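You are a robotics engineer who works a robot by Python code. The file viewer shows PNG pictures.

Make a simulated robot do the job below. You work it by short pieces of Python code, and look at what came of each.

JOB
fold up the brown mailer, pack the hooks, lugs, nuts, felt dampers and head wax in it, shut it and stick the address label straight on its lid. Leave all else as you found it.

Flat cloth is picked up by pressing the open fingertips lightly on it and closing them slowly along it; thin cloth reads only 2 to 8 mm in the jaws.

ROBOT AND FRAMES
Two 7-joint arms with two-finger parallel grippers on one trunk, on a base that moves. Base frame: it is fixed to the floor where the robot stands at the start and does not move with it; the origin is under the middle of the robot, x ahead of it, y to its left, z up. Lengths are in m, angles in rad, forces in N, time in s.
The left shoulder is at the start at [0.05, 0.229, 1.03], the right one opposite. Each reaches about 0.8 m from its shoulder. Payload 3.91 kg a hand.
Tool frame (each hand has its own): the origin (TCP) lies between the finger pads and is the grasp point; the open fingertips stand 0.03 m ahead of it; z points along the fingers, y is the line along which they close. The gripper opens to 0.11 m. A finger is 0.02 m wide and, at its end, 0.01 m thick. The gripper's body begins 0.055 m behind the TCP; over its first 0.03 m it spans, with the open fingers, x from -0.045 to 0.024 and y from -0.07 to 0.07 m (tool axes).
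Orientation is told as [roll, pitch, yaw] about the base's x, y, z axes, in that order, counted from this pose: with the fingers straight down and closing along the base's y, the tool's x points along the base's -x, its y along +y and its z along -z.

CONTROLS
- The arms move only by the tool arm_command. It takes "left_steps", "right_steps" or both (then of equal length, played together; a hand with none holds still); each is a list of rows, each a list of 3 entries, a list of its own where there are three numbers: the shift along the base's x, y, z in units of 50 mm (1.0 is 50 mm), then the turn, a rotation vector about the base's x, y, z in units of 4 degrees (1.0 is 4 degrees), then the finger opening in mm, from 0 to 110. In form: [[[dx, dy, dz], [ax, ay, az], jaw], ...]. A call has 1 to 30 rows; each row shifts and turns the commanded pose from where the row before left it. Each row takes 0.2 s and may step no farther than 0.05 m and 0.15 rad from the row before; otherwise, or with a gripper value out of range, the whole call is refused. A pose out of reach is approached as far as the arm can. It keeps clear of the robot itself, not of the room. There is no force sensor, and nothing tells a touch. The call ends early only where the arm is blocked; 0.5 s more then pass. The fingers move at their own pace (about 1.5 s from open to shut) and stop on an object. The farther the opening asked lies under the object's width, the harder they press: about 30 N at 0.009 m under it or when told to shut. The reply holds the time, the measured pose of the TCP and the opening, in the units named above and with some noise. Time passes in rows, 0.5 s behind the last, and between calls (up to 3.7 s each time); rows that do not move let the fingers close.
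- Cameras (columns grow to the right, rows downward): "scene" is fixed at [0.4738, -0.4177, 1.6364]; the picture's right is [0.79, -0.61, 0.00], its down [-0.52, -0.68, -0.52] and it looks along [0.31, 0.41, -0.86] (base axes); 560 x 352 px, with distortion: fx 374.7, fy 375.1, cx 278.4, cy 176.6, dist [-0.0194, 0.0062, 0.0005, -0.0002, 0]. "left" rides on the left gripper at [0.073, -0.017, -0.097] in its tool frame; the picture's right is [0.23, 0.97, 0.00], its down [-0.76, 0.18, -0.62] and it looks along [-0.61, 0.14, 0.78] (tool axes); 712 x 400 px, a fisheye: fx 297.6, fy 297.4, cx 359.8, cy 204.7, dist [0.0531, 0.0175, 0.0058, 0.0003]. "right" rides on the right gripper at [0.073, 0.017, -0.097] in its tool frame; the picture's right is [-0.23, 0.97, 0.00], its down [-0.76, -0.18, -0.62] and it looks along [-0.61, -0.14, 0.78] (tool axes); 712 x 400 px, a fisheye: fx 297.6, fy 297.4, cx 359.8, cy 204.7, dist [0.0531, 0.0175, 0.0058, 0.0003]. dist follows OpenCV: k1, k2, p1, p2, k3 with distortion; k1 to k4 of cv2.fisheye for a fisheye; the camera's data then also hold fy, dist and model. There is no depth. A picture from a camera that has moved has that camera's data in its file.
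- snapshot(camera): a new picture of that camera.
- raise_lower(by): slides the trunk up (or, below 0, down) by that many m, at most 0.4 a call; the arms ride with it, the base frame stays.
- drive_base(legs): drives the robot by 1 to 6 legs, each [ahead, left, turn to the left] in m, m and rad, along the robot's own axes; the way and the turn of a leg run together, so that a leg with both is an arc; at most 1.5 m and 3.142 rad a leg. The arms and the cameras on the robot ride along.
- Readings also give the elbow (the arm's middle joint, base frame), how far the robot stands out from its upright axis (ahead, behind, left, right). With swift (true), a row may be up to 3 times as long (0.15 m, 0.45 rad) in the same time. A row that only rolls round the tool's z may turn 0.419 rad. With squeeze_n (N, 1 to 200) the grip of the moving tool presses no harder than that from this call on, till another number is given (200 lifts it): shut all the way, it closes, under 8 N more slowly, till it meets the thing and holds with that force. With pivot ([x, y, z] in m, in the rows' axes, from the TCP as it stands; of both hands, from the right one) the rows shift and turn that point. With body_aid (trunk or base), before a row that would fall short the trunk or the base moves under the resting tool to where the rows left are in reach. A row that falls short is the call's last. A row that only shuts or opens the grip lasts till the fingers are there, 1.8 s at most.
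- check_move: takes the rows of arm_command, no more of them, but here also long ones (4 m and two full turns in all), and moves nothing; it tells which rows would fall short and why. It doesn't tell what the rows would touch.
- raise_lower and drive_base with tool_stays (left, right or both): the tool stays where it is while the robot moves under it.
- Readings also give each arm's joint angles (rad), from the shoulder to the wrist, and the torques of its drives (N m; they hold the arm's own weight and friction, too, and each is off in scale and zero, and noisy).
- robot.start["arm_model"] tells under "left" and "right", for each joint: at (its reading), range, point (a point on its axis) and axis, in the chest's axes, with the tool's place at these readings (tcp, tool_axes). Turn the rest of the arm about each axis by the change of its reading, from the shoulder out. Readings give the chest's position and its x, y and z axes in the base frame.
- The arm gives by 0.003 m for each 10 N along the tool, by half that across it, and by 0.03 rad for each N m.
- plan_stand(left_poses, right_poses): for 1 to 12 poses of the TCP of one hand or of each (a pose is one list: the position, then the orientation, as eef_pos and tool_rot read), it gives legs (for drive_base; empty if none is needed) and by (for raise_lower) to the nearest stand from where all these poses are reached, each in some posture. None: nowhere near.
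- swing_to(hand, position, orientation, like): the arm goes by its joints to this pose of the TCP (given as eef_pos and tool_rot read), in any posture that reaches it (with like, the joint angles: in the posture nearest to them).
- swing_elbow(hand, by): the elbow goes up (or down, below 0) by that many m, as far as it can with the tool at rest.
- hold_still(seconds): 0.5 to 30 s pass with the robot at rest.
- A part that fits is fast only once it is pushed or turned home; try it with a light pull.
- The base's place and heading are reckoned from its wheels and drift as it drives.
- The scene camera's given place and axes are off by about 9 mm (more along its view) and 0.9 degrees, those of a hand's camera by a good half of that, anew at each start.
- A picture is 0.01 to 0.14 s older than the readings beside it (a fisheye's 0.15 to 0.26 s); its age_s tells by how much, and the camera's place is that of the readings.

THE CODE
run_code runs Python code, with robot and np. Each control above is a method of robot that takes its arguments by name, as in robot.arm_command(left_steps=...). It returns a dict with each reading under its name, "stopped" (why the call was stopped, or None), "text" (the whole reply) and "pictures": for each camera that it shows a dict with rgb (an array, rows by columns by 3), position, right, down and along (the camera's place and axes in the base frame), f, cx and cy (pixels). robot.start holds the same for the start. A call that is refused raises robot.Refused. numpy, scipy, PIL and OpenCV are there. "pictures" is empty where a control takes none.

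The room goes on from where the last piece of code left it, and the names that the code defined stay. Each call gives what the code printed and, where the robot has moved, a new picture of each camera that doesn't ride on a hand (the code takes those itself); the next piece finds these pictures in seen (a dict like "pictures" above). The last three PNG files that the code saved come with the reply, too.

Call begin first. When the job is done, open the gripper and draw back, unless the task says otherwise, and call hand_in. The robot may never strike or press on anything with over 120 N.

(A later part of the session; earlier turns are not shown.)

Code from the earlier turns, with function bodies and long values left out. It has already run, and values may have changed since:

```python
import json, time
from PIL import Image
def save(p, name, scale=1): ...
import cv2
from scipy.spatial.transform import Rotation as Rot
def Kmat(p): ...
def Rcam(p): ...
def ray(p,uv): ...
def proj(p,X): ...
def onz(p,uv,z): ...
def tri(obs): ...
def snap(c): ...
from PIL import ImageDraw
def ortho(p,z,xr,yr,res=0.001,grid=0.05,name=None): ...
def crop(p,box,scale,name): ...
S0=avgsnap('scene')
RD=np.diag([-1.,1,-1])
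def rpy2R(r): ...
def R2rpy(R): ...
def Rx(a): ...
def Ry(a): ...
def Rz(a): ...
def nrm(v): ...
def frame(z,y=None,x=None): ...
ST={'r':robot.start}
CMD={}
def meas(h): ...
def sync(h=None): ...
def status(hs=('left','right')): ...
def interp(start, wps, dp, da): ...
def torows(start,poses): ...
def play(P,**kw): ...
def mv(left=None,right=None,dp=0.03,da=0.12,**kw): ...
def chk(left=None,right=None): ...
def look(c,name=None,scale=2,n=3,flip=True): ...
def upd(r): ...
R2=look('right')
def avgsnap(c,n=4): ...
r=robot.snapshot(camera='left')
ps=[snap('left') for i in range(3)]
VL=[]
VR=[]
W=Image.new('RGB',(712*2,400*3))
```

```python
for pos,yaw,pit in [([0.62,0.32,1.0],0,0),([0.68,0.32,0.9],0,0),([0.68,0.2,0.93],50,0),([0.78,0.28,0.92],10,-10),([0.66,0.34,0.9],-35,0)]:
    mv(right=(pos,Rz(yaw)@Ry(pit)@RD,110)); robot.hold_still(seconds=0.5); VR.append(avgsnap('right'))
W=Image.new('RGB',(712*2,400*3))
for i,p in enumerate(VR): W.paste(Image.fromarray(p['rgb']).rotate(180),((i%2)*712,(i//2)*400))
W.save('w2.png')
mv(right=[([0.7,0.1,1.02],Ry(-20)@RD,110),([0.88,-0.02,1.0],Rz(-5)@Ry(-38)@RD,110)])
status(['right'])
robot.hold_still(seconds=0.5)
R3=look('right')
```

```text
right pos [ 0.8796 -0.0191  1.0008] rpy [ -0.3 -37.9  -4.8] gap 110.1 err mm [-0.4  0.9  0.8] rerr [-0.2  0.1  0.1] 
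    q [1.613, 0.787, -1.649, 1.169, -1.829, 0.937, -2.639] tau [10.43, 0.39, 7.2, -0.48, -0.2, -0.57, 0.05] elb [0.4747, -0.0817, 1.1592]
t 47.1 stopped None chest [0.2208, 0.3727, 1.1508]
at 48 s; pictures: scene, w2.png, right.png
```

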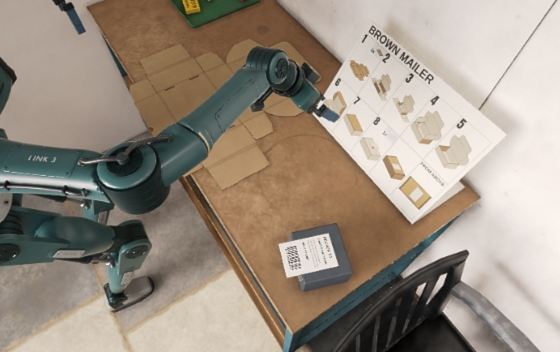

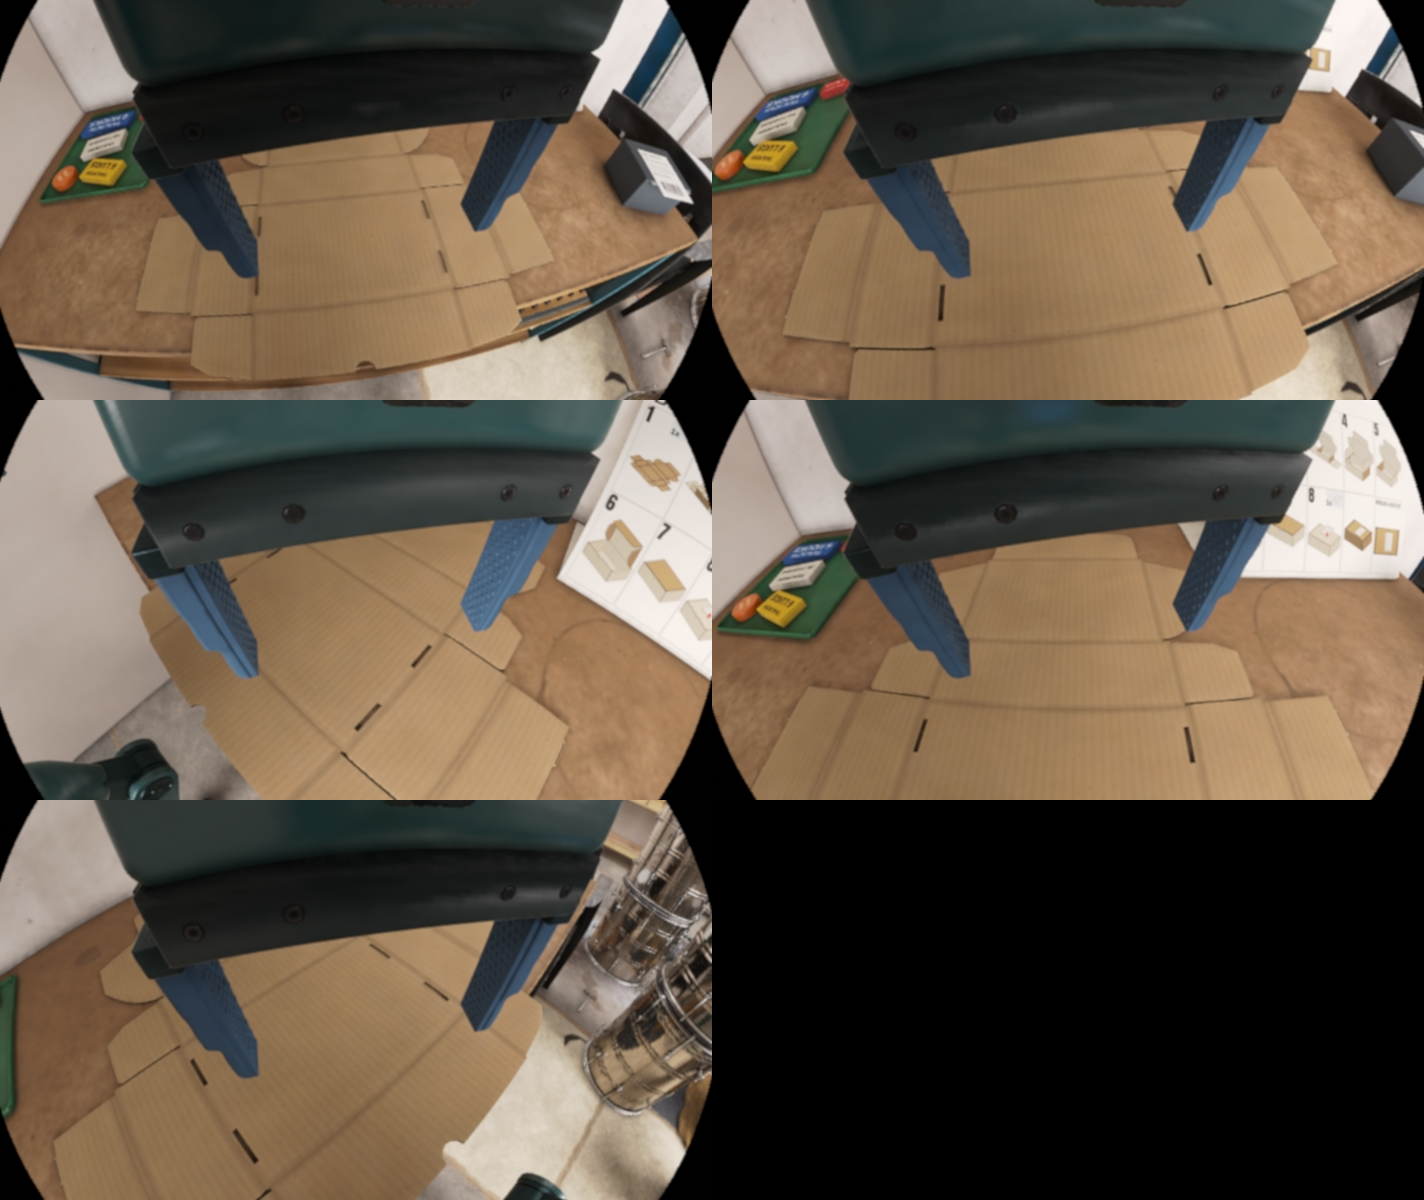

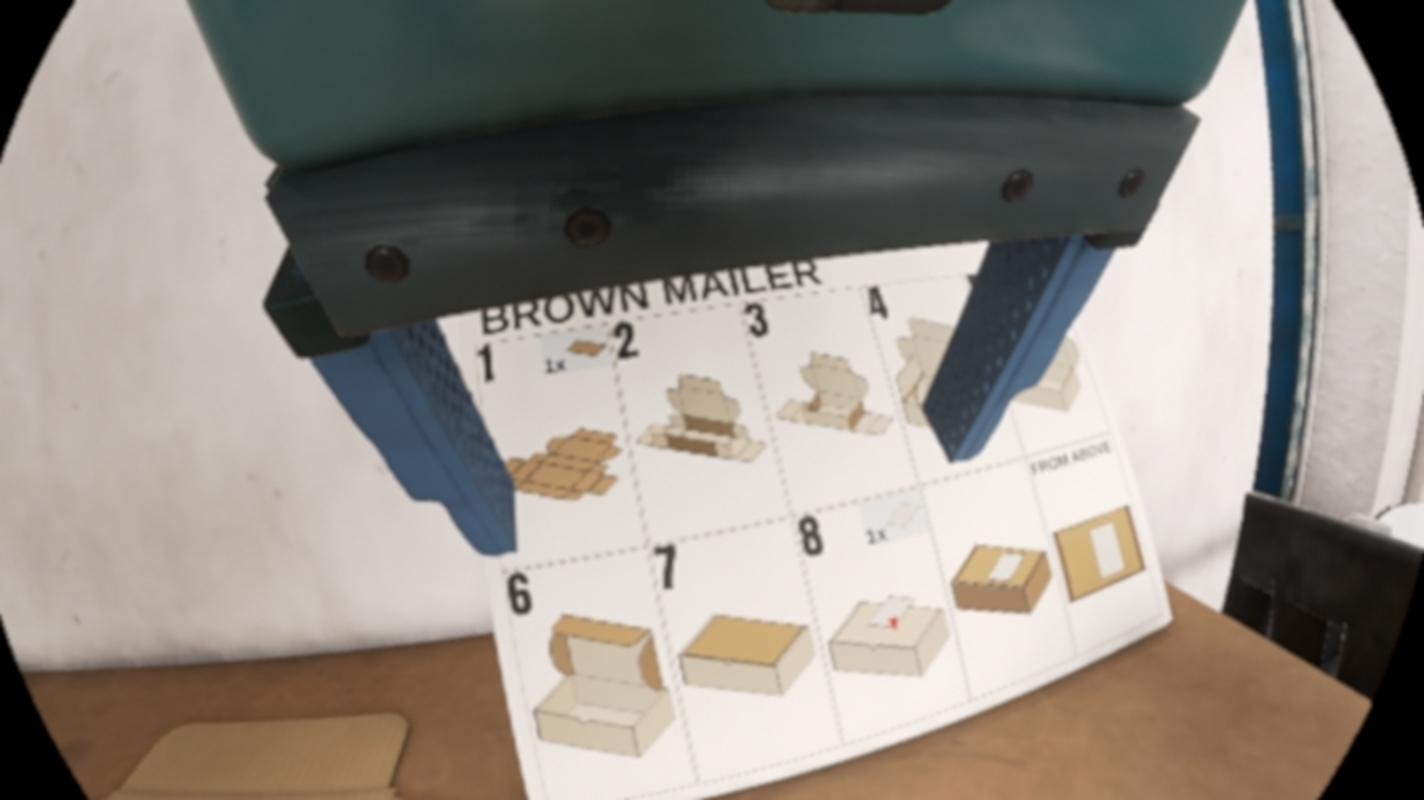

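```python
mv(right=[([0.7,0.1,1.02],Ry(-20)@RD,110),([0.54,0.1,1.0],RD,110)])
W=Image.new('RGB',(1400,1400))
for i,p in enumerate([VL[0],VL[1],VR[0],VR[3]]):
    W.paste(ortho(p,0.76,(0.5,1.2),(0.0,0.7)),((i%2)*700,(i//2)*700))
W.save('w.png')
```

```text
at 51 s; pictures: scene, w.png
```

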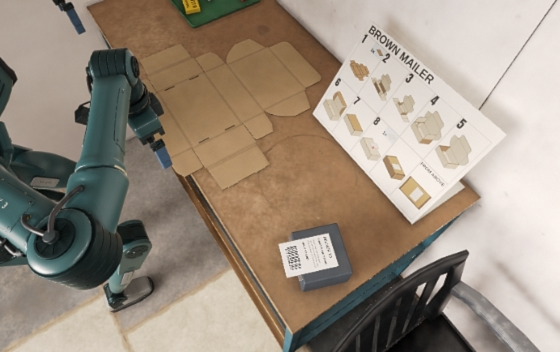

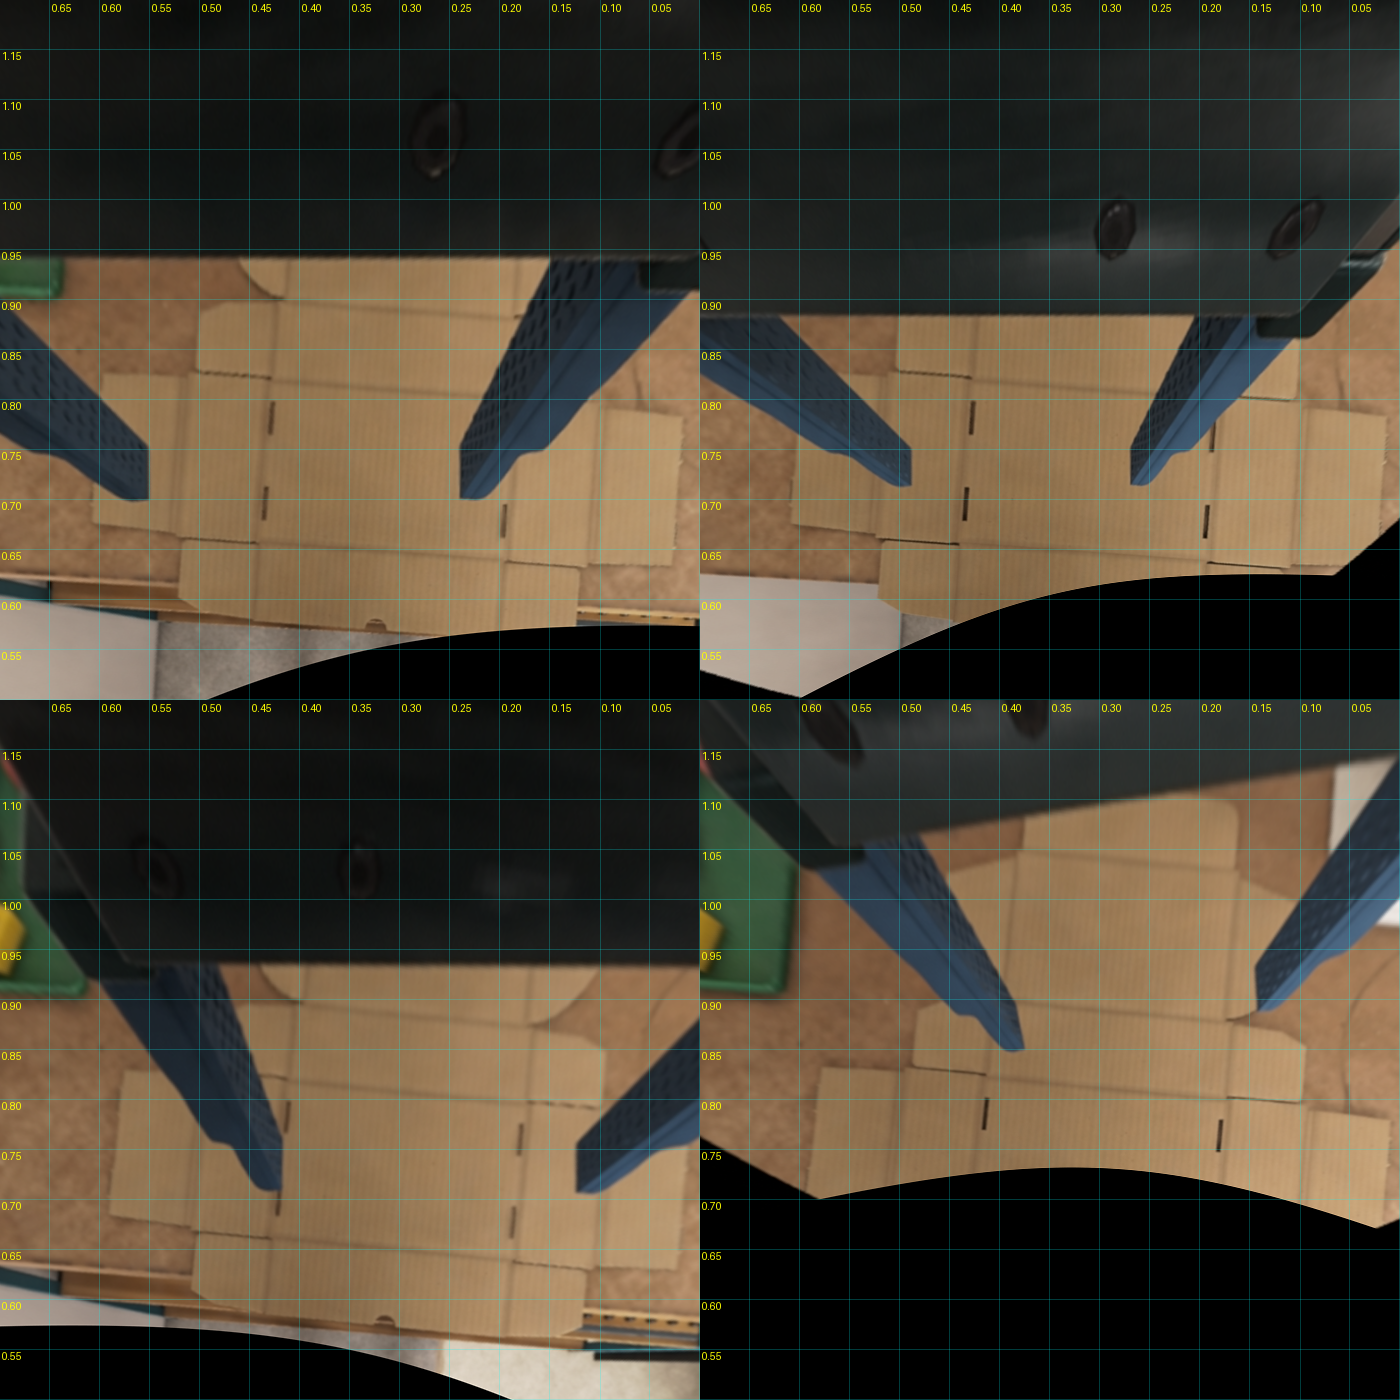

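```python
from scipy.optimize import least_squares
CAL={'left':np.zeros(6),'right':np.zeros(6),'scene':np.zeros(6)}
def cal(p,c=None):
    if p.get('calibrated') : p=p['raw']
    c=CAL[p['cam']] if c is None else c
    R=Rcam(p); q=dict(p); q['position']=p['position']+R.T@c[:3]
    R2=Rot.from_rotvec(c[3:]).as_matrix()@R
    q['right'],q['down'],q['along']=R2; q['calibrated']=True; q['raw']=p
    return q
S0['cam']='scene'
views=VL+VR+[S0]
def omap(p,z,xr=(0.55,1.2),yr=(-0.15,0.75),res=0.001):
    xs=np.arange(xr[1],xr[0],-res); ys=np.arange(yr[1],yr[0],-res)
    X,Y=np.meshgrid(xs,ys,indexing='ij')
    uv=proj(p,np.stack([X,Y,np.full_like(X,z)],-1)).astype(np.float32)
    img=cv2.remap(p['rgb'],uv[...,0],uv[...,1],cv2.INTER_CUBIC).astype(np.float32)
    r,g,b=img[...,0],img[...,1],img[...,2]
    m=((r>b*1.12)&(r>25)).astype(np.uint8)
    m=cv2.morphologyEx(m,cv2.MORPH_CLOSE,np.ones((7,7),np.uint8)); m=cv2.erode(m,np.ones((9,9),np.uint8))
    edge=0.605+(Y-0.35)*0.07
    m[X<edge+0.012]=0
    m[(X>0.96)&(Y<0.13)]=0
    gg=np.log(g+10); gg=cv2.GaussianBlur(gg,(0,0),1.5)-cv2.GaussianBlur(gg,(0,0),8)
    return gg,m,xs,ys
zt=0.76
def collect(views,zt,sr):
    M=[omap(cal(p),zt) for p in views]; xs,ys=M[0][2],M[0][3]; H=22; out=[]
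    for i in range(len(views)):
        if views[i]['cam']=='scene': continue
        g,m=M[i][:2]
        me=cv2.erode(m,np.ones((2*H+1,2*H+1),np.uint8),borderValue=0)
        pts=cv2.goodFeaturesToTrack(cv2.GaussianBlur(g,(0,0),1.0),40,0.02,20,mask=me,blockSize=15)
        if pts is None: continue
        for (c,r) in pts[:,0].astype(int):
            T=g[r-H:r+H+1,c-H:c+H+1]
            for j in range(len(views)):
                if j==i: continue
                g2,m2=M[j][:2]; S=H+sr
                if r-S<0 or c-S<0 or r+S>=g.shape[0] or c+S>=g.shape[1]: continue
                if m2[r-H:r+H+1,c-H:c+H+1].mean()<0.98: continue
                cc=cv2.matchTemplate(g2[r-S:r+S+1,c-S:c+S+1],T,cv2.TM_CCOEFF_NORMED)
                a,b=np.unravel_index(cc.argmax(),cc.shape)
                if cc[a,b]<0.75 or min(a,b)==0 or max(a,b)==2*sr: continue
                da=0.5*(cc[a-1,b]-cc[a+1,b])/(cc[a-1,b]-2*cc[a,b]+cc[a+1,b]); db=0.5*(cc[a,b-1]-cc[a,b+1])/(cc[a,b-1]-2*cc[a,b]+cc[a,b+1])
                X1=np.array([xs[r],ys[c],zt]); X2=X1-np.array([a+da-sr,b+db-sr,0])*0.001
                out.append((i,j,proj(cal(views[i]),X1),proj(cal(views[j]),X2)))
    return out
def solve(views,ms,zt):
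    I=np.array([m[0] for m in ms]);J=np.array([m[1] for m in ms]);U=np.array([m[2] for m in ms]);V=np.array([m[3] for m in ms])
    nv=len(views)
    def res(x,full=False):
        C={'left':x[0:6],'right':x[6:12],'scene':x[12:18]}; z=x[18]; E=x[19:].reshape(nv,6)
        A=np.zeros((len(ms),3));B=A.copy()
        for k,p in enumerate(views):
            q=cal(p,C[p['cam']]+E[k])
            if (I==k).any(): A[I==k]=onz(q,U[I==k],z)
            if (J==k).any(): B[J==k]=onz(q,V[J==k],z)
        d=(A-B)[:,:2]/0.001
        if full: return d
        d=d/np.sqrt(1+(np.linalg.norm(d,axis=1)/1.0)**2)[:,None]**0.9
        pr=np.r_[x[0:3]/0.004,x[3:6]/0.007,x[6:9]/0.004,x[9:12]/0.007,x[12:15]/0.015,x[15:18]/0.02,(E/np.array([.0005]*3+[.002]*3)).ravel()]
        return np.r_[d.ravel(),pr]
    x0=np.r_[CAL['left'],CAL['right'],CAL['scene'],zt,np.zeros(nv*6)]
    s=least_squares(res,x0,x_scale=0.003,max_nfev=25)
    x=s.x; CAL['left'],CAL['right'],CAL['scene']=x[0:6],x[6:12],x[12:18]
    d=np.linalg.norm(res(x,True),axis=1); print(len(ms),'median',np.median(d),'z',x[18],{k:v.round(4) for k,v in CAL.items()}, 'scene n',(J==nv-1).sum(), np.abs(x[19:].reshape(nv,6)).max(0))
    return x[18]
t=time.time()
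zt=solve(views[:-1],collect(views[:-1],zt,20),zt)
CAL['scene']=np.r_[Rcam(S0)@np.array([-0.022,-0.033,0]),0,0,0]
zt=solve(views,collect(views,zt,18),zt)
zt=solve(views,collect(views,zt,5),zt)
print(time.time()-t)
```

```text
747 median 0.4533432816574868 z 0.7636655651190222 {'left': array([-0.0029,  0.0039,  0.0064, -0.0012,  0.008 , -0.0067]), 'right': array([ 0.0063, -0.0008, -0.0035,  0.0124, -0.0088,  0.0076]), 'scene': array([-0., -0., -0.,  0.,  0., -0.])} scene n 53 [0.0005 0.0004 0.0005 0.0007 0.0013 0.0016]
1005 median 0.46279526877469546 z 0.764213335842378 {'left': array([-0.0029,  0.0041,  0.0061, -0.001 ,  0.0077, -0.0069]), 'right': array([ 0.0062, -0.0004, -0.0039,  0.0122, -0.0094,  0.0075]), 'scene': array([ 0.0031,  0.0119,  0.0062,  0.015 , -0.0002,  0.0011])} scene n 183 [0.0006 0.0005 0.0005 0.0006 0.0012 0.0015]
1038 median 0.4534742982611214 z 0.7641898793657423 {'left': array([-0.0029,  0.0041,  0.0061, -0.0015,  0.0075, -0.0068]), 'right': array([ 0.0064, -0.0003, -0.0038,  0.0114, -0.0094,  0.0078]), 'scene': array([0.0052, 0.0099, 0.0062, 0.0166, 0.0018, 0.0017])} scene n 227 [0.0005 0.0005 0.0005 0.0005 0.0014 0.0015]
101.28503084182739
at 51 s; pictures: none, as the robot has not moved
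```

```python
ZB=0.764
def gripmask(c):
    m=np.ones((400,712),np.uint8)
    return m
def mosaic(views,o,yaw,xr,yr,z,res=0.0005,grid=0.02,name='o.png'):
    xs=np.arange(xr[1],xr[0],-res); ys=np.arange(yr[1],yr[0],-res)
    X,Y=np.meshgrid(xs,ys,indexing='ij'); P=np.stack([X,Y,np.zeros_like(X)],-1)@Rz(yaw).T+np.array([o[0],o[1],z])
    acc=np.zeros(X.shape+(3,));w=np.zeros(X.shape)+1e-9
    for p in views:
        q=cal(p); uv=proj(q,P).astype(np.float32)
        img=cv2.remap(p['rgb'],uv[...,0],uv[...,1],cv2.INTER_CUBIC).astype(np.float32)
        if len(views)>1:
            m=((img[...,0]>img[...,2]*1.1)&(img[...,0]>25)).astype(np.uint8); m=cv2.morphologyEx(m,cv2.MORPH_CLOSE,np.ones((11,11),np.uint8)); m=cv2.erode(m,np.ones((15,15),np.uint8))
        else: m=1
        d=np.linalg.norm(P-q['position'],axis=-1); ww=m*((q['position'][2]-z)/d**2)**4
        acc+=img*ww[...,None]; w+=ww
    im=Image.fromarray(np.clip(acc/w[...,None],0,255).astype(np.uint8)); d=ImageDraw.Draw(im,'RGBA')
    if grid:
        for x in np.arange(np.ceil(xr[0]/grid)*grid,xr[1],grid):
            r=(xr[1]-x)/res; d.line([(0,r),(im.width,r)],fill=(0,255,255,35)); d.text((2,r),'%d'%round(x*1e3),fill=(255,255,0,255))
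        for y in np.arange(np.ceil(yr[0]/grid)*grid,yr[1],grid):
            c=(yr[1]-y)/res; d.line([(c,0),(c,im.height)],fill=(0,255,255,35)); d.text((c+2,2),'%d'%round(y*1e3),fill=(255,255,0,255))
    if name: im.save(name)
    return im
mosaic(views,(0.729,0.307),-4.6,(-0.18,0.42),(-0.32,0.32),ZB)
```

```text
at 51 s; pictures: o.png
```

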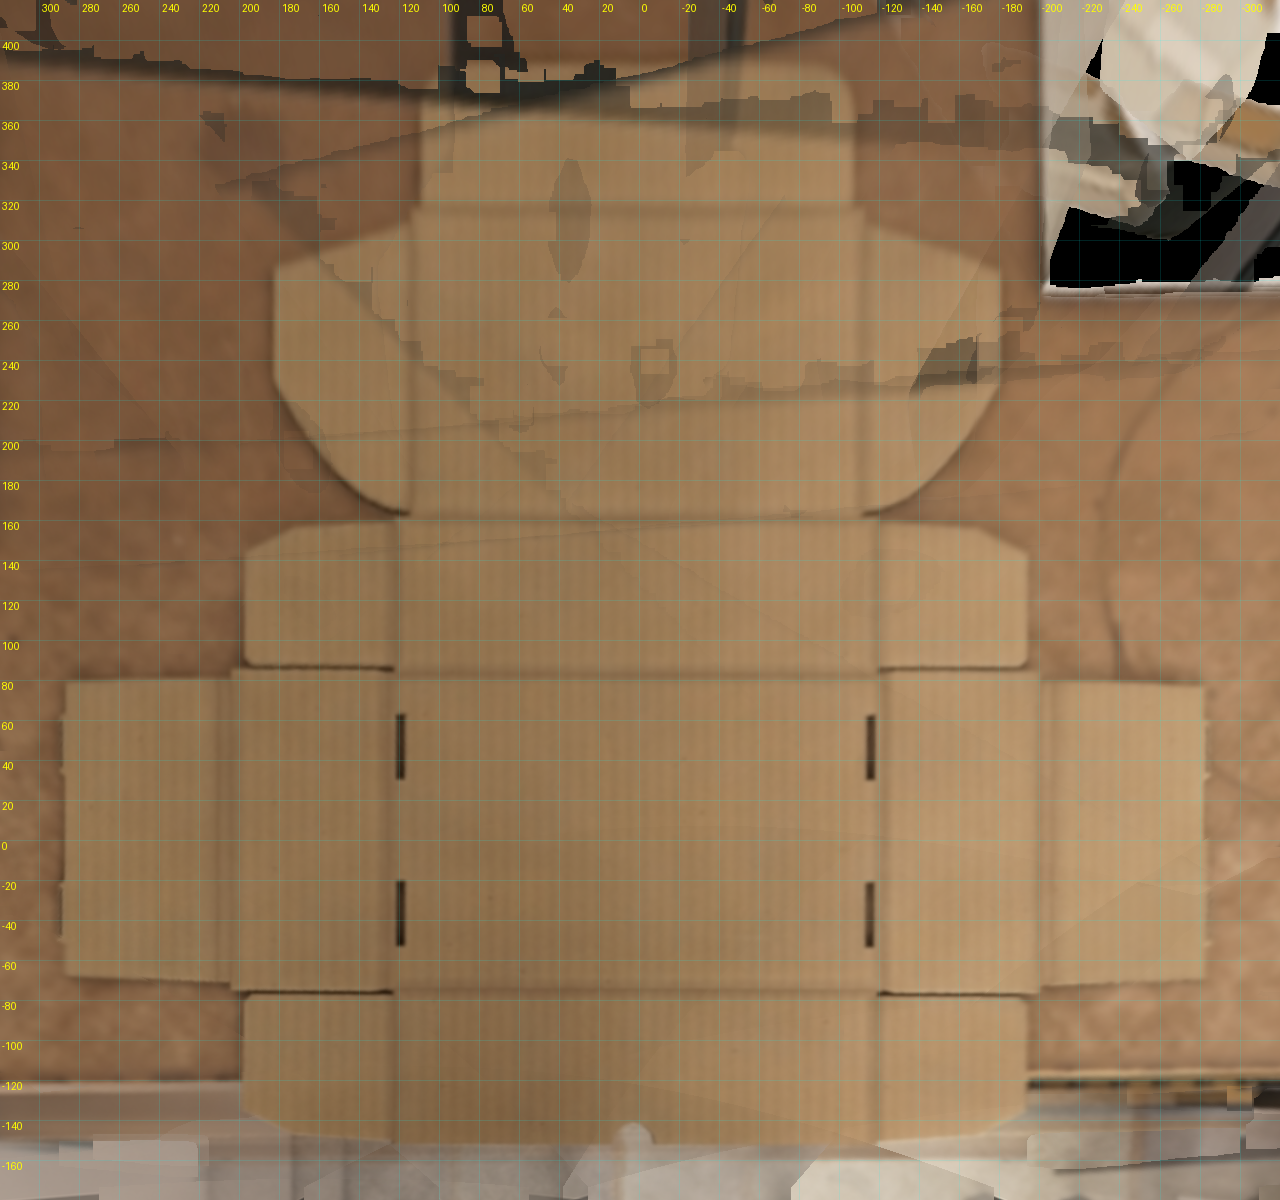

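```python
BX={'yaw':-4.6}
BX['o']=np.array([0.729,0.307,ZB])+Rz(-4.6)@np.array([0.0045,0.0023,0])
def RB(): return Rz(BX['yaw'])
def B(x,y=None,z=None):
    v=np.array(x,float) if y is None else np.array([x,y,z],float)
    return BX['o']+(v/1000)@RB().T
def toB(P): return (np.array(P)-BX['o'])@RB()*1000
def T(tip,R,jaw=None,n=None,off=(0,0,30)):
    # tip in box mm; R in box frame (tool axes); off: point of tool (mm) that is put at tip
    Rw=RB()@R
    return (B(tip)-Rw@np.array(off,float)/1000,Rw,jaw,n)
def tipB(h,off=(0,0,30),cmd=False):
    p,R=(CMD[h][:2] if cmd else meas(h)); return toB(p+R@np.array(off,float)/1000)
AM=robot.start['arm_model']
def fk(h,q,r=None):
    r=r or ST['r']; m=AM[h]; Tm=np.eye(4); pts=[];axs=[]
    for i in range(7):
        a=nrm(m['axis'][i]);c=np.array(m['point'][i]); pts.append(Tm[:3,:3]@c+Tm[:3,3]); axs.append(Tm[:3,:3]@a)
        Ri=Rot.from_rotvec(a*(q[i]-m['at'][i])).as_matrix(); Ti=np.eye(4);Ti[:3,:3]=Ri;Ti[:3,3]=c-Ri@c; Tm=Tm@Ti
    C=np.array(r['chest axes']).T
    hd=r['robot x, y, heading'][2]
    if abs(np.arctan2(C[1,0],C[0,0])-hd)>abs(np.arctan2(C[0,1],C[0,0])-hd): C=C.T
    c0=np.array(r['chest position'])
    p=c0+C@(Tm[:3,:3]@np.array(m['tcp'])+Tm[:3,3]); R=C@Tm[:3,:3]@np.array(m['tool_axes']).T
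    pts=c0+np.array(pts)@C.T; axs=np.array(axs)@C.T
    J=np.r_[np.cross(axs,p-pts).T,axs.T]
    return p,R,J,pts
for h in ['left','right']:
    p,R,J,pts=fk(h,ST['r'][h+'_joint angles']); print(p-meas(h)[0],np.degrees(Rot.from_matrix(R@meas(h)[1].T).as_rotvec()))
print(BX, toB(ST['r']['chest position']))
RLp=Rx(-20)@Rz(-90)@RD; print(RLp)
def Rfront(a): return Ry(-90+a)@Rz(90)@RD
print(Rfront(0))
chk(left=[T([134,80,120],RLp,0),T([134,80,0],RLp,0)])
def fw(a,r=215): a=np.radians(a); return [79-r*np.cos(a),-30,r*np.sin(a)-1]
chk(right=[T([-200,-30,60],Rfront(20),30),T([-180,-30,-1],Rfront(0),30),T(fw(0),Rfront(0)),T(fw(30),Rfront(30)),T(fw(60),Rfront(60))])
```

```text
[ 0.0011  0.0001 -0.0003] [-0.0735 -0.031  -0.0027]
[0.0013 0.0008 0.0003] [ 0.0143 -0.0817 -0.1038]
{'yaw': -4.6, 'o': array([0.7337, 0.3089, 0.764 ])} [-515.6458   21.3829  384.8   ]
[[-0.      1.      0.    ]
 [ 0.9397  0.     -0.342 ]
 [-0.342  -0.     -0.9397]]
[[-0. -0.  1.]
 [-1.  0.  0.]
 [-0. -1. -0.]]
left hand would fall short: row 1, 2 (row 1: the arm is stretched; short by 0.003 m and 0.017 rad; the last pose is in reach with the trunk moved by -0.15 m; with body_aid the robot looks for a place from which the rows are in reach)
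right hand would fall short: row 1, 2, 3, 4 (row 1: joint 4 at its end (1 is at the shoulder); short by 0.18 m and 1.274 rad; another posture of the arm reaches the last pose; with body_aid the robot looks for a place from which the rows are in reach)
at 51 s; pictures: scene
```

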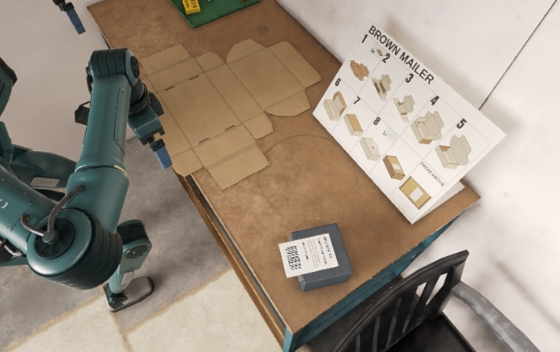

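```python
def fk0(h,q):
    m=AM[h]; R=np.eye(3);t=np.zeros(3);pts=[];axs=[]
    for i in range(7):
        a=AX[h][i];c=PT[h][i]; pts.append(R@c+t); axs.append(R@a)
        d=q[i]-m['at'][i]; K=KX[h][i]; Ri=np.eye(3)+np.sin(d)*K+(1-np.cos(d))*(K@K)
        t=t+R@(c-Ri@c); R=R@Ri
    p=R@np.array(m['tcp'])+t; pts=np.array(pts);axs=np.array(axs)
    return p,R@np.array(m['tool_axes']).T,np.r_[np.cross(axs,p-pts).T,axs.T],pts
AX={h:[nrm(a) for a in AM[h]['axis']] for h in AM}; PT={h:np.array(AM[h]['point']) for h in AM}
KX={h:[np.array([[0,-a[2],a[1]],[a[2],0,-a[0]],[-a[1],a[0],0]]) for a in AX[h]] for h in AM}
LIM={h:np.array(AM[h]['range']) for h in AM}
def ik0(h,p,R,q0,it=60):
    q=np.array(q0,float); lo,hi=LIM[h].T; mid=(lo+hi)/2; hw=(hi-lo)/2
    for k in range(it):
        p1,R1,J,pts=fk0(h,q); e=np.r_[p-p1,0.3*cv2.Rodrigues(R@R1.T)[0][:,0]]; J=J.copy(); J[3:]*=0.3
        Jp=J.T@np.linalg.inv(J@J.T+1e-4*np.eye(6)); u=(q-mid)/hw
        dq=Jp@e+(np.eye(7)-Jp@J)@(-0.3*u**7)*(k<it-8)
        dq*=min(1,0.3/max(1e-9,np.abs(dq).max())); q=np.clip(q+dq,lo,hi)
    p1,R1,J,pts=fk0(h,q); e=np.r_[p-p1,0.3*cv2.Rodrigues(R@R1.T)[0][:,0]]
    return q,np.linalg.norm(e),np.minimum(q-lo,hi-q).min(),pts
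QN={'left':[1.4,0.6,-1.4,1.6,1.5,-1.5,1.0],'right':[1.4,0.6,-1.4,1.6,-1.5,1.5,-1.8]}
def ikpath(h,ws,chest=None,q0=None,show=True):
    # chest: (x,y,z) in box mm, heading as robot's
    r=ST['r']; c0=np.array(r['chest position']) if chest is None else B(chest); C=Rz(np.degrees(r['robot x, y, heading'][2]))
    q=QN[h] if q0 is None else q0; out=[]
    for w in ws:
        q,e,mg,pts=ik0(h,C.T@(w[0]-c0),C.T@w[1],q); P=toB(c0+pts@C.T); out.append((q,e,mg,P))
        if show: print(h[0],q.round(2),'err %.4f mg %.2f'%(e,mg),'elb',P[3].round(),'wr',P[5].round())
    return out
for ch in [(-430,0,330),(-430,0,400)]:
    print(ch)
    ikpath('left',[T([134,80,120],RLp,0),T([134,80,0],RLp,0)],ch)
    for yw in [0,35,60]:
        Rf=lambda a: Ry(a)@Rz(yw)@Rfront(0)
        ikpath('right',[T([-180,-30,-1],Rf(0),30),T(fw(0),Rf(0)),T(fw(30),Rf(30)),T(fw(60),Rf(60))],ch)
```

```text
(-430, 0, 330)
l [ 1.48  0.44 -1.43  1.23  1.71 -1.4  -0.82] err 0.0000 mg 0.61 elb [-96. 348. 308.] wr [134. 155. 327.]
l [ 1.25  0.4  -1.4   1.13  1.56 -1.26 -0.92] err 0.0000 mg 0.75 elb [-105.  335.  240.] wr [134. 155. 207.]
r [ 1.02 -0.4  -2.57  1.93 -2.59  2.01 -1.63] err 0.2435 mg 0.00 elb [-148.  -95.  169.] wr [-395.   13.   36.]
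r [ 1.14 -0.4  -2.57  1.94 -2.73  2.01 -1.76] err 0.1941 mg 0.00 elb [-130.  -95.  198.] wr [-362.   12.   38.]
r [ 1.99 -0.32 -2.23  2.46 -2.25  1.79 -1.8 ] err 0.0000 mg 0.05 elb [-109. -113.  435.] wr [-298.  -30.  217.]
r [ 2.17  0.32 -1.93  2.19 -1.71  1.26 -2.82] err 0.0000 mg 0.18 elb [-125. -307.  492.] wr [-138.  -30.  376.]
r [ 1.25 -0.4  -2.57  2.22 -2.86  2.01 -1.61] err 0.2663 mg 0.00 elb [-117.  -95.  226.] wr [-380.  -36.   91.]
r [ 1.39 -0.4  -2.57  2.2  -2.86  2.01 -1.57] err 0.2401 mg 0.00 elb [-106.  -94.  262.] wr [-344.  -32.   89.]
r [ 2.2  -0.4  -2.57  2.51 -2.86  1.69 -1.22] err 0.1303 mg 0.00 elb [-142.  -95.  482.] wr [-252.  -90.  202.]
r [ 2.38  0.63 -2.4   2.36 -2.18  0.37 -2.73] err 0.0000 mg 0.15 elb [-187. -397.  507.] wr [-119. -156.  341.]
r [-0.37  0.84 -0.81  2.08  0.11  0.36 -1.46] err 0.0000 mg 0.43 elb [-441. -450.  121.] wr [-290. -221.   -1.]
r [-0.2   0.83 -0.85  2.03  0.13  0.33 -1.37] err 0.0000 mg 0.48 elb [-407. -448.  112.] wr [-246. -221.   -1.]
r [ 0.16  1.05 -0.86  2.45  0.58 -0.29 -0.94] err 0.0000 mg 0.06 elb [-336. -490.  167.] wr [-202. -221.  162.]
r [ 0.84  0.98 -0.93  2.25  1.51 -0.71 -0.85] err 0.0000 mg 0.26 elb [-229. -476.  215.] wr [ -84. -221.  280.]
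(-430, 0, 400)
l [ 1.33  0.43 -1.4   1.2   1.61 -1.33 -0.87] err 0.0000 mg 0.68 elb [-101.  343.  335.] wr [134. 155. 327.]
l [ 1.11  0.33 -1.36  0.99  1.48 -1.18 -1.02] err 0.0000 mg 0.73 elb [-113.  314.  271.] wr [134. 155. 207.]
r [ 0.84 -0.4  -2.57  1.68 -2.86  2.01 -1.85] err 0.2159 mg 0.00 elb [-181.  -95.  200.] wr [-407.   48.   63.]
r [ 0.96 -0.4  -2.57  1.68 -2.86  2.01 -1.86] err 0.1830 mg 0.00 elb [-159.  -95.  224.] wr [-368.   48.   62.]
r [ 1.68 -0.33 -2.42  2.31 -2.47  1.89 -1.82] err 0.0000 mg 0.08 elb [ -89. -114.  417.] wr [-298.  -30.  217.]
r [ 2.07  0.24 -2.09  2.2  -1.92  1.17 -2.66] err 0.0000 mg 0.31 elb [-104. -281.  537.] wr [-138.  -30.  376.]
r [ 1.1  -0.4  -2.57  1.98 -2.86  2.01 -1.63] err 0.2841 mg 0.00 elb [-136.  -95.  258.] wr [-382.    4.  116.]
r [ 1.21 -0.4  -2.57  1.97 -2.86  2.01 -1.6 ] err 0.2687 mg 0.00 elb [-122.  -95.  284.] wr [-349.    7.  115.]
r [ 1.89 -0.4  -2.57  2.51 -2.86  1.77 -1.29] err 0.1283 mg 0.00 elb [-107.  -94.  473.] wr [-296.  -89.  239.]
r [ 1.97  0.72 -2.25  2.34 -2.47  0.55 -2.73] err 0.0000 mg 0.17 elb [-147. -419.  484.] wr [-119. -156.  341.]
r [-0.29  0.74 -0.89  1.8   0.08  0.53 -1.45] err 0.0000 mg 0.71 elb [-433. -426.  166.] wr [-290. -221.   -1.]
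r [-0.16  0.72 -0.92  1.75  0.08  0.51 -1.37] err 0.0000 mg 0.76 elb [-402. -422.  158.] wr [-246. -221.   -1.]
r [ 0.14  1.01 -1.01  2.26  0.42 -0.1  -0.91] err 0.0000 mg 0.25 elb [-339. -481.  223.] wr [-202. -221.  162.]
r [ 0.97  1.03 -1.33  2.18  1.53 -0.42 -0.99] err 0.0000 mg 0.33 elb [-227. -483.  305.] wr [ -84. -221.  280.]
at 51 s; pictures: none, as the robot has not moved
```

```python
MOS=mosaic(VL[:3]+VR[:3]+[VL[4],VR[4]],BX['o'][:2],BX['yaw'],(-0.16,0.16),(-0.3,0.3),ZB,res=0.0005,grid=0,name='mos.png')
r=upd(robot.drive_base(legs=[[0.085,-0.02,-0.01]])); print(r['robot x, y, heading'],r['stopped'],toB(r['chest position']))
mv(left=T([-70,130,110],RD,110),right=T([-70,-130,110],RD,110))
status()
robot.hold_still(seconds=0.5)
L=avgsnap('left');R=avgsnap('right')
a=mosaic([L],BX['o'][:2],BX['yaw'],(-0.16,0.16),(-0.3,0.3),ZB,name=None); b=mosaic([R],BX['o'][:2],BX['yaw'],(-0.16,0.16),(-0.3,0.3),ZB,name=None)
W=Image.new('RGB',(1200,1280));W.paste(a,(0,0));W.paste(b,(0,640));W.save('w.png')
```

```text
[0.305, 0.3447, -0.076] None [-430.2368   -0.237   385.1   ]
left pos [0.6744 0.4442 0.9039] rpy [-0.1  0.1 -4.5] gap 109.6 err mm [ 0.1  0.1 -0.1] rerr [-0.1  0.1  0.1] 
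    q [1.271, 0.726, -1.436, 2.131, 1.349, -1.63, 1.388] tau [10.49, 0.64, 6.06, 1.62, 0.07, 0.05, -0.03] elb [0.6243, 0.7406, 1.0783]
right pos [0.6538 0.1862 0.9044] rpy [ 0.2  0.1 -4.6] gap 110.1 err mm [0.3 1.2 0.4] rerr [0.2 0.  0. ] 
    q [1.614, 0.716, -1.815, 2.133, -1.658, 1.367, -1.721] tau [7.55, 0.44, 6.96, 0.57, 0.06, -0.1, -0.01] elb [0.5653, -0.0964, 1.1542]
t 53.8 stopped None chest [0.3055, 0.3437, 1.1499]
at 54 s; pictures: scene, mos.png, w.png
```

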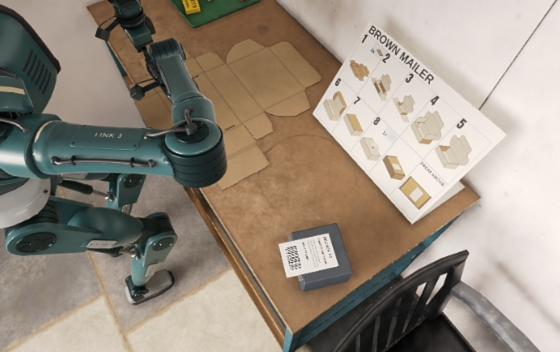

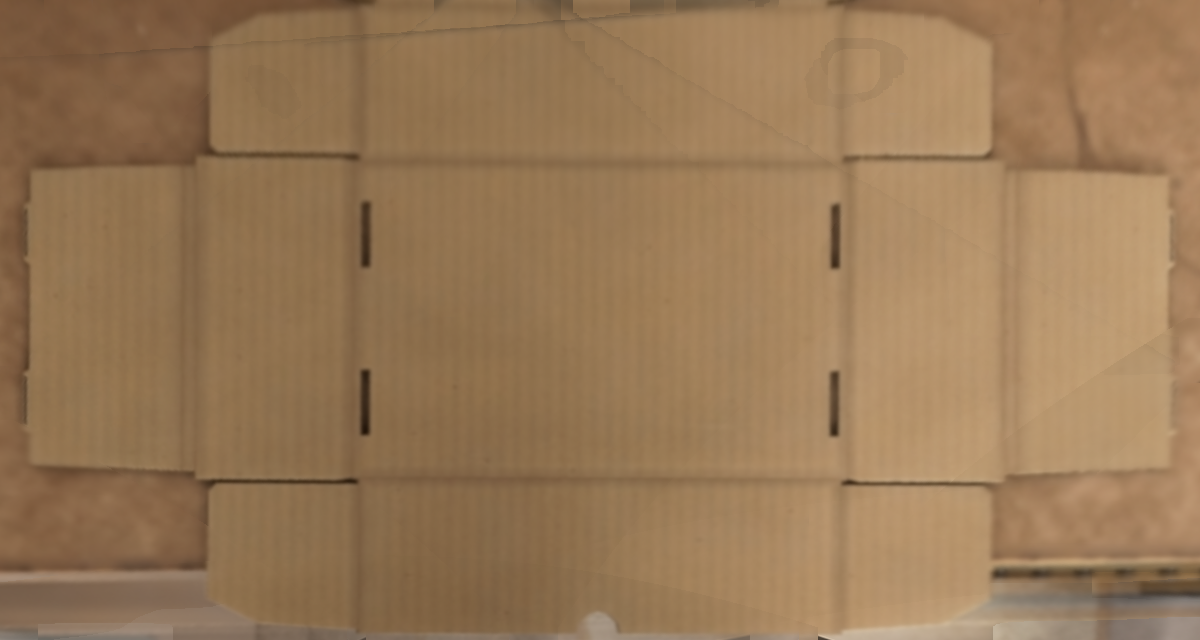

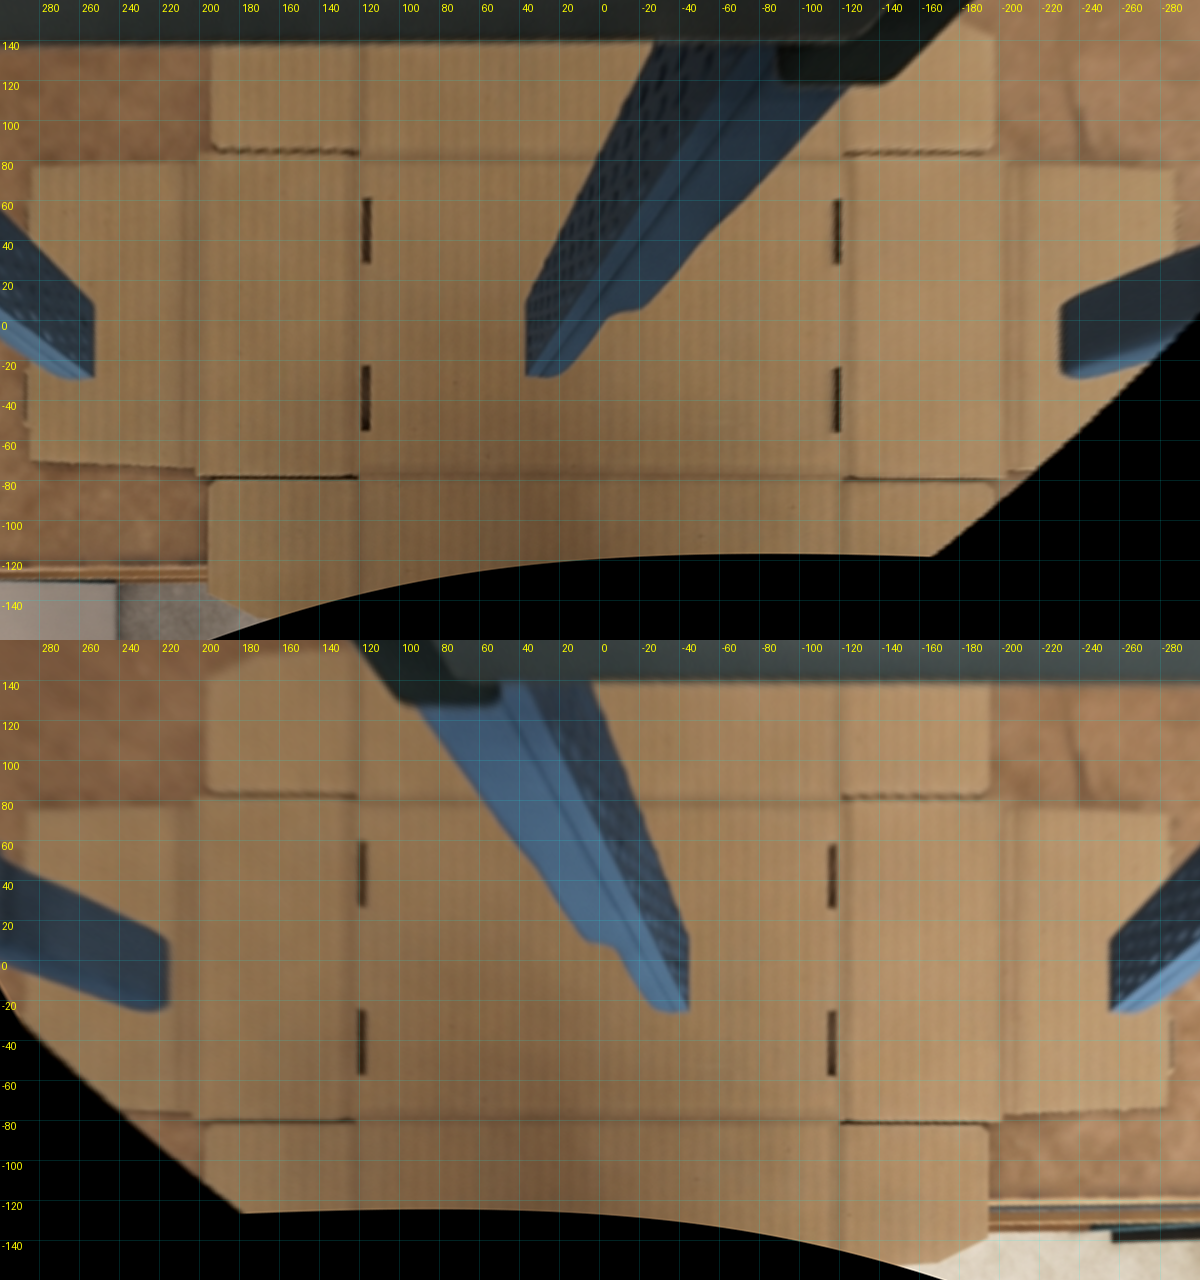

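```python
BX['o']=B(2,0.5,0)
DESK0=dict(o=BX['o'].copy(),yaw=BX['yaw'])
def hinge(p,ax,a):
    R=Rot.from_rotvec(nrm(ax)*np.radians(a)).as_matrix(); M=np.eye(4);M[:3,:3]=R;M[:3,3]=np.array(p)-R@np.array(p,float); return M
ANG=dict(F=0,FL=0,FR=0,K=0,KL=0,KR=0,D=0,DL=0,DR=0,U=0,SL=0,SR=0,IL=0,IR=0)
def frames(a):
    M={'floor':np.eye(4)}
    M['F']=hinge([-79,0,0],[0,1,0],a['F']); M['K']=hinge([79,0,0],[0,-1,0],a['K'])
    M['D']=M['K']@hinge([157,0,0],[0,-1,0],a['D']); M['U']=M['D']@hinge([311.5,0,0],[0,-1,0],a['U'])
    for s,n in ((1,'L'),(-1,'R')):
        M['F'+n]=M['F']@hinge([0,s*120.7,0],[s,0,0],a['F'+n]); M['K'+n]=M['K']@hinge([0,s*120.7,0],[s,0,0],a['K'+n])
        M['D'+n]=M['D']@hinge([0,s*113,0],[s,0,0],a['D'+n]); M['S'+n]=hinge([0,s*124,0],[s,0,0],a['S'+n])
        M['T'+n]=M['S'+n]@hinge([0,s*202,0],[s,0,0],a['I'+n]/2); M['I'+n]=M['T'+n]@hinge([0,s*209,0],[s,0,0],a['I'+n]/2)
    return M
POLY={'floor':[(-79,-124),(-79,124),(79,124),(79,-124)],'F':[(-79,-120.7),(-156,-120.7),(-156,-9),(-146,0),(-156,9),(-156,120.7),(-79,120.7)],'K':[(79,-120.7),(157,-120.7),(157,120.7),(79,120.7)],
 'D':[(157,-113),(311.5,-113),(311.5,113),(157,113)],'U':[(311.5,-108),(370,-108),(380,-104),(384.5,-94),(384.5,94),(380,104),(370,108),(311.5,108)]}
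for s,n in ((1,'L'),(-1,'R')):
    f=lambda l:[(x,s*y) for x,y in l]
    POLY['F'+n]=f([(-82,120.7),(-82,196),(-139,196),(-152,170),(-155,120.7)]); POLY['K'+n]=f([(82,120.7),(82,196),(139,196),(152,170),(155,120.7)])
    POLY['D'+n]=f([(158,113),(161,126),(170,141),(185,155),(203,169),(224,181.5),(281,181.5),(304,113)])
    POLY['S'+n]=f([(-80.5,124),(-80.5,202),(80.5,202),(80.5,124)]); POLY['T'+n]=f([(-77,202),(-77,209),(77,209),(77,202)]); POLY['I'+n]=f([(-77,209),(-73,284.5),(73,284.5),(77,209)])
def pt(name,xy,a=None,z=0):
    M=frames(a or ANG)[name]; return (M@np.array([xy[0],xy[1],z,1.]))[:3]
def polys(a=None):
    M=frames(a or ANG); return {k:(np.c_[np.array(v),np.zeros(len(v)),np.ones(len(v))]@M[k].T)[:,:3] for k,v in POLY.items()}
def show(p,name=None,scale=2,a=None,box=None,wire=True,only=None,pts=None,rot=None):
    q=cal(p); im=Image.fromarray(p['rgb']); w,h=im.size
    if box is None: box=(0,0,w,h)
    im=im.crop(box).resize((int((box[2]-box[0])*scale),int((box[3]-box[1])*scale)),Image.BICUBIC); d=ImageDraw.Draw(im,'RGBA')
    cv=lambda P:(proj(q,B(P))-np.array(box[:2])+0.5)*scale-0.5
    if wire:
        for k,P in polys(a).items():
            if only and k not in only: continue
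            P=np.r_[P,P[:1]]; Q=np.concatenate([np.linspace(P[i],P[i+1],8) for i in range(len(P)-1)])
            d.line([tuple(u) for u in cv(Q)],fill=(0,255,255,150),width=1)
    if pts is not None:
        for u in cv(np.array(pts,float).reshape(-1,3)): d.ellipse([u[0]-3,u[1]-3,u[0]+3,u[1]+3],outline=(255,0,255,255))
    if rot is None: rot=0 if p['cam']=='scene' else 180
    if rot: im=im.rotate(rot,expand=True)
    if name: im.save(name)
    return im
SB=(90,0,370,210)
def sc(name='s.png',wire=True,a=None,**kw):
    p=avgsnap('scene',3); show(p,name,4,a=a,box=SB,wire=wire,**kw); return p
def hc(c,wire=True,a=None,name=None,**kw):
    p=avgsnap(c,3); show(p,name or c+'.png',2,a=a,wire=wire,**kw); return p
def wait(s=0.5): ST['r']=robot.hold_still(seconds=s)
def force(h,tau0):
    r=ST['r']; J=fk(h,r[h+'_joint angles'])[2]; dt=np.array(r[h+'_joint torques'])-tau0
    return np.linalg.lstsq(J[:3].T,dt,rcond=None)[0]@RB()
RLp=Rx(-10)@Rz(-90)@RD
mv(left=T([15,70,60],Rz(-90)@RD,0),right=T([-120,-150,110],RD,0))
mv(left=T([15,70,7],Rz(-90)@RD,0),dp=0.015)
tau0=np.array(ST['r']['left_joint torques'])
for z in [5,3,2,1,0,-1,-2,-3]:
    mv(left=T([15,70,z],Rz(-90)@RD,0))
    print(z,tipB('left').round(1),force('left',tau0).round(1))
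status()
L=hc('left')
```

```text
5 [14.8 69.4  5.2] [-0.1 -0.8 -1.8]
3 [16.4 68.4  4.4] [ 1.2 -1.2 -2.9]
2 [16.5 70.5  2.4] [ 1.  -1.3 -2.5]
1 [15.5 68.8  2.1] [ 0.7 -1.8 -2.7]
0 [15.3 70.5 -0.5] [ 0.7 -1.6 -2.2]
-1 [15.5 70.3 -1. ] [ 0.9 -1.3 -5. ]
-2 [15.5 70.3 -1. ] [ 1.7 -2.5 -8. ]
-3 [15.5 70.3 -1. ] [  2.9  -3.1 -10.3]
left pos [0.7569 0.378  0.793 ] rpy [ -0.2   0.1 -94.7] gap 0.1 err mm [0.6 0.2 2. ] rerr [ 0.1  0.2 -0.1] 
    q [1.232, 0.412, -1.644, 1.569, 1.26, -1.372, -0.372] tau [10.81, -1.04, 4.52, 0.58, -0.23, 0.39, -0.01] elb [0.6558, 0.6509, 1.0487]
right pos [0.6032 0.1688 0.9038] rpy [ 0.1 -0.2 -4.6] gap 0.0 err mm [-0.9 -0.6 -0.2] rerr [ 0.1 -0.2 -0. ] 
    q [1.614, 0.826, -1.831, 2.328, -1.709, 1.382, -1.627] tau [5.89, -0.31, 5.92, 0.75, 0.0, 0.0, 0.03] elb [0.5443, -0.1201, 1.1538]
t 63.3 stopped None chest [0.3046, 0.3445, 1.1481]
at 63 s; pictures: scene, left.png
```

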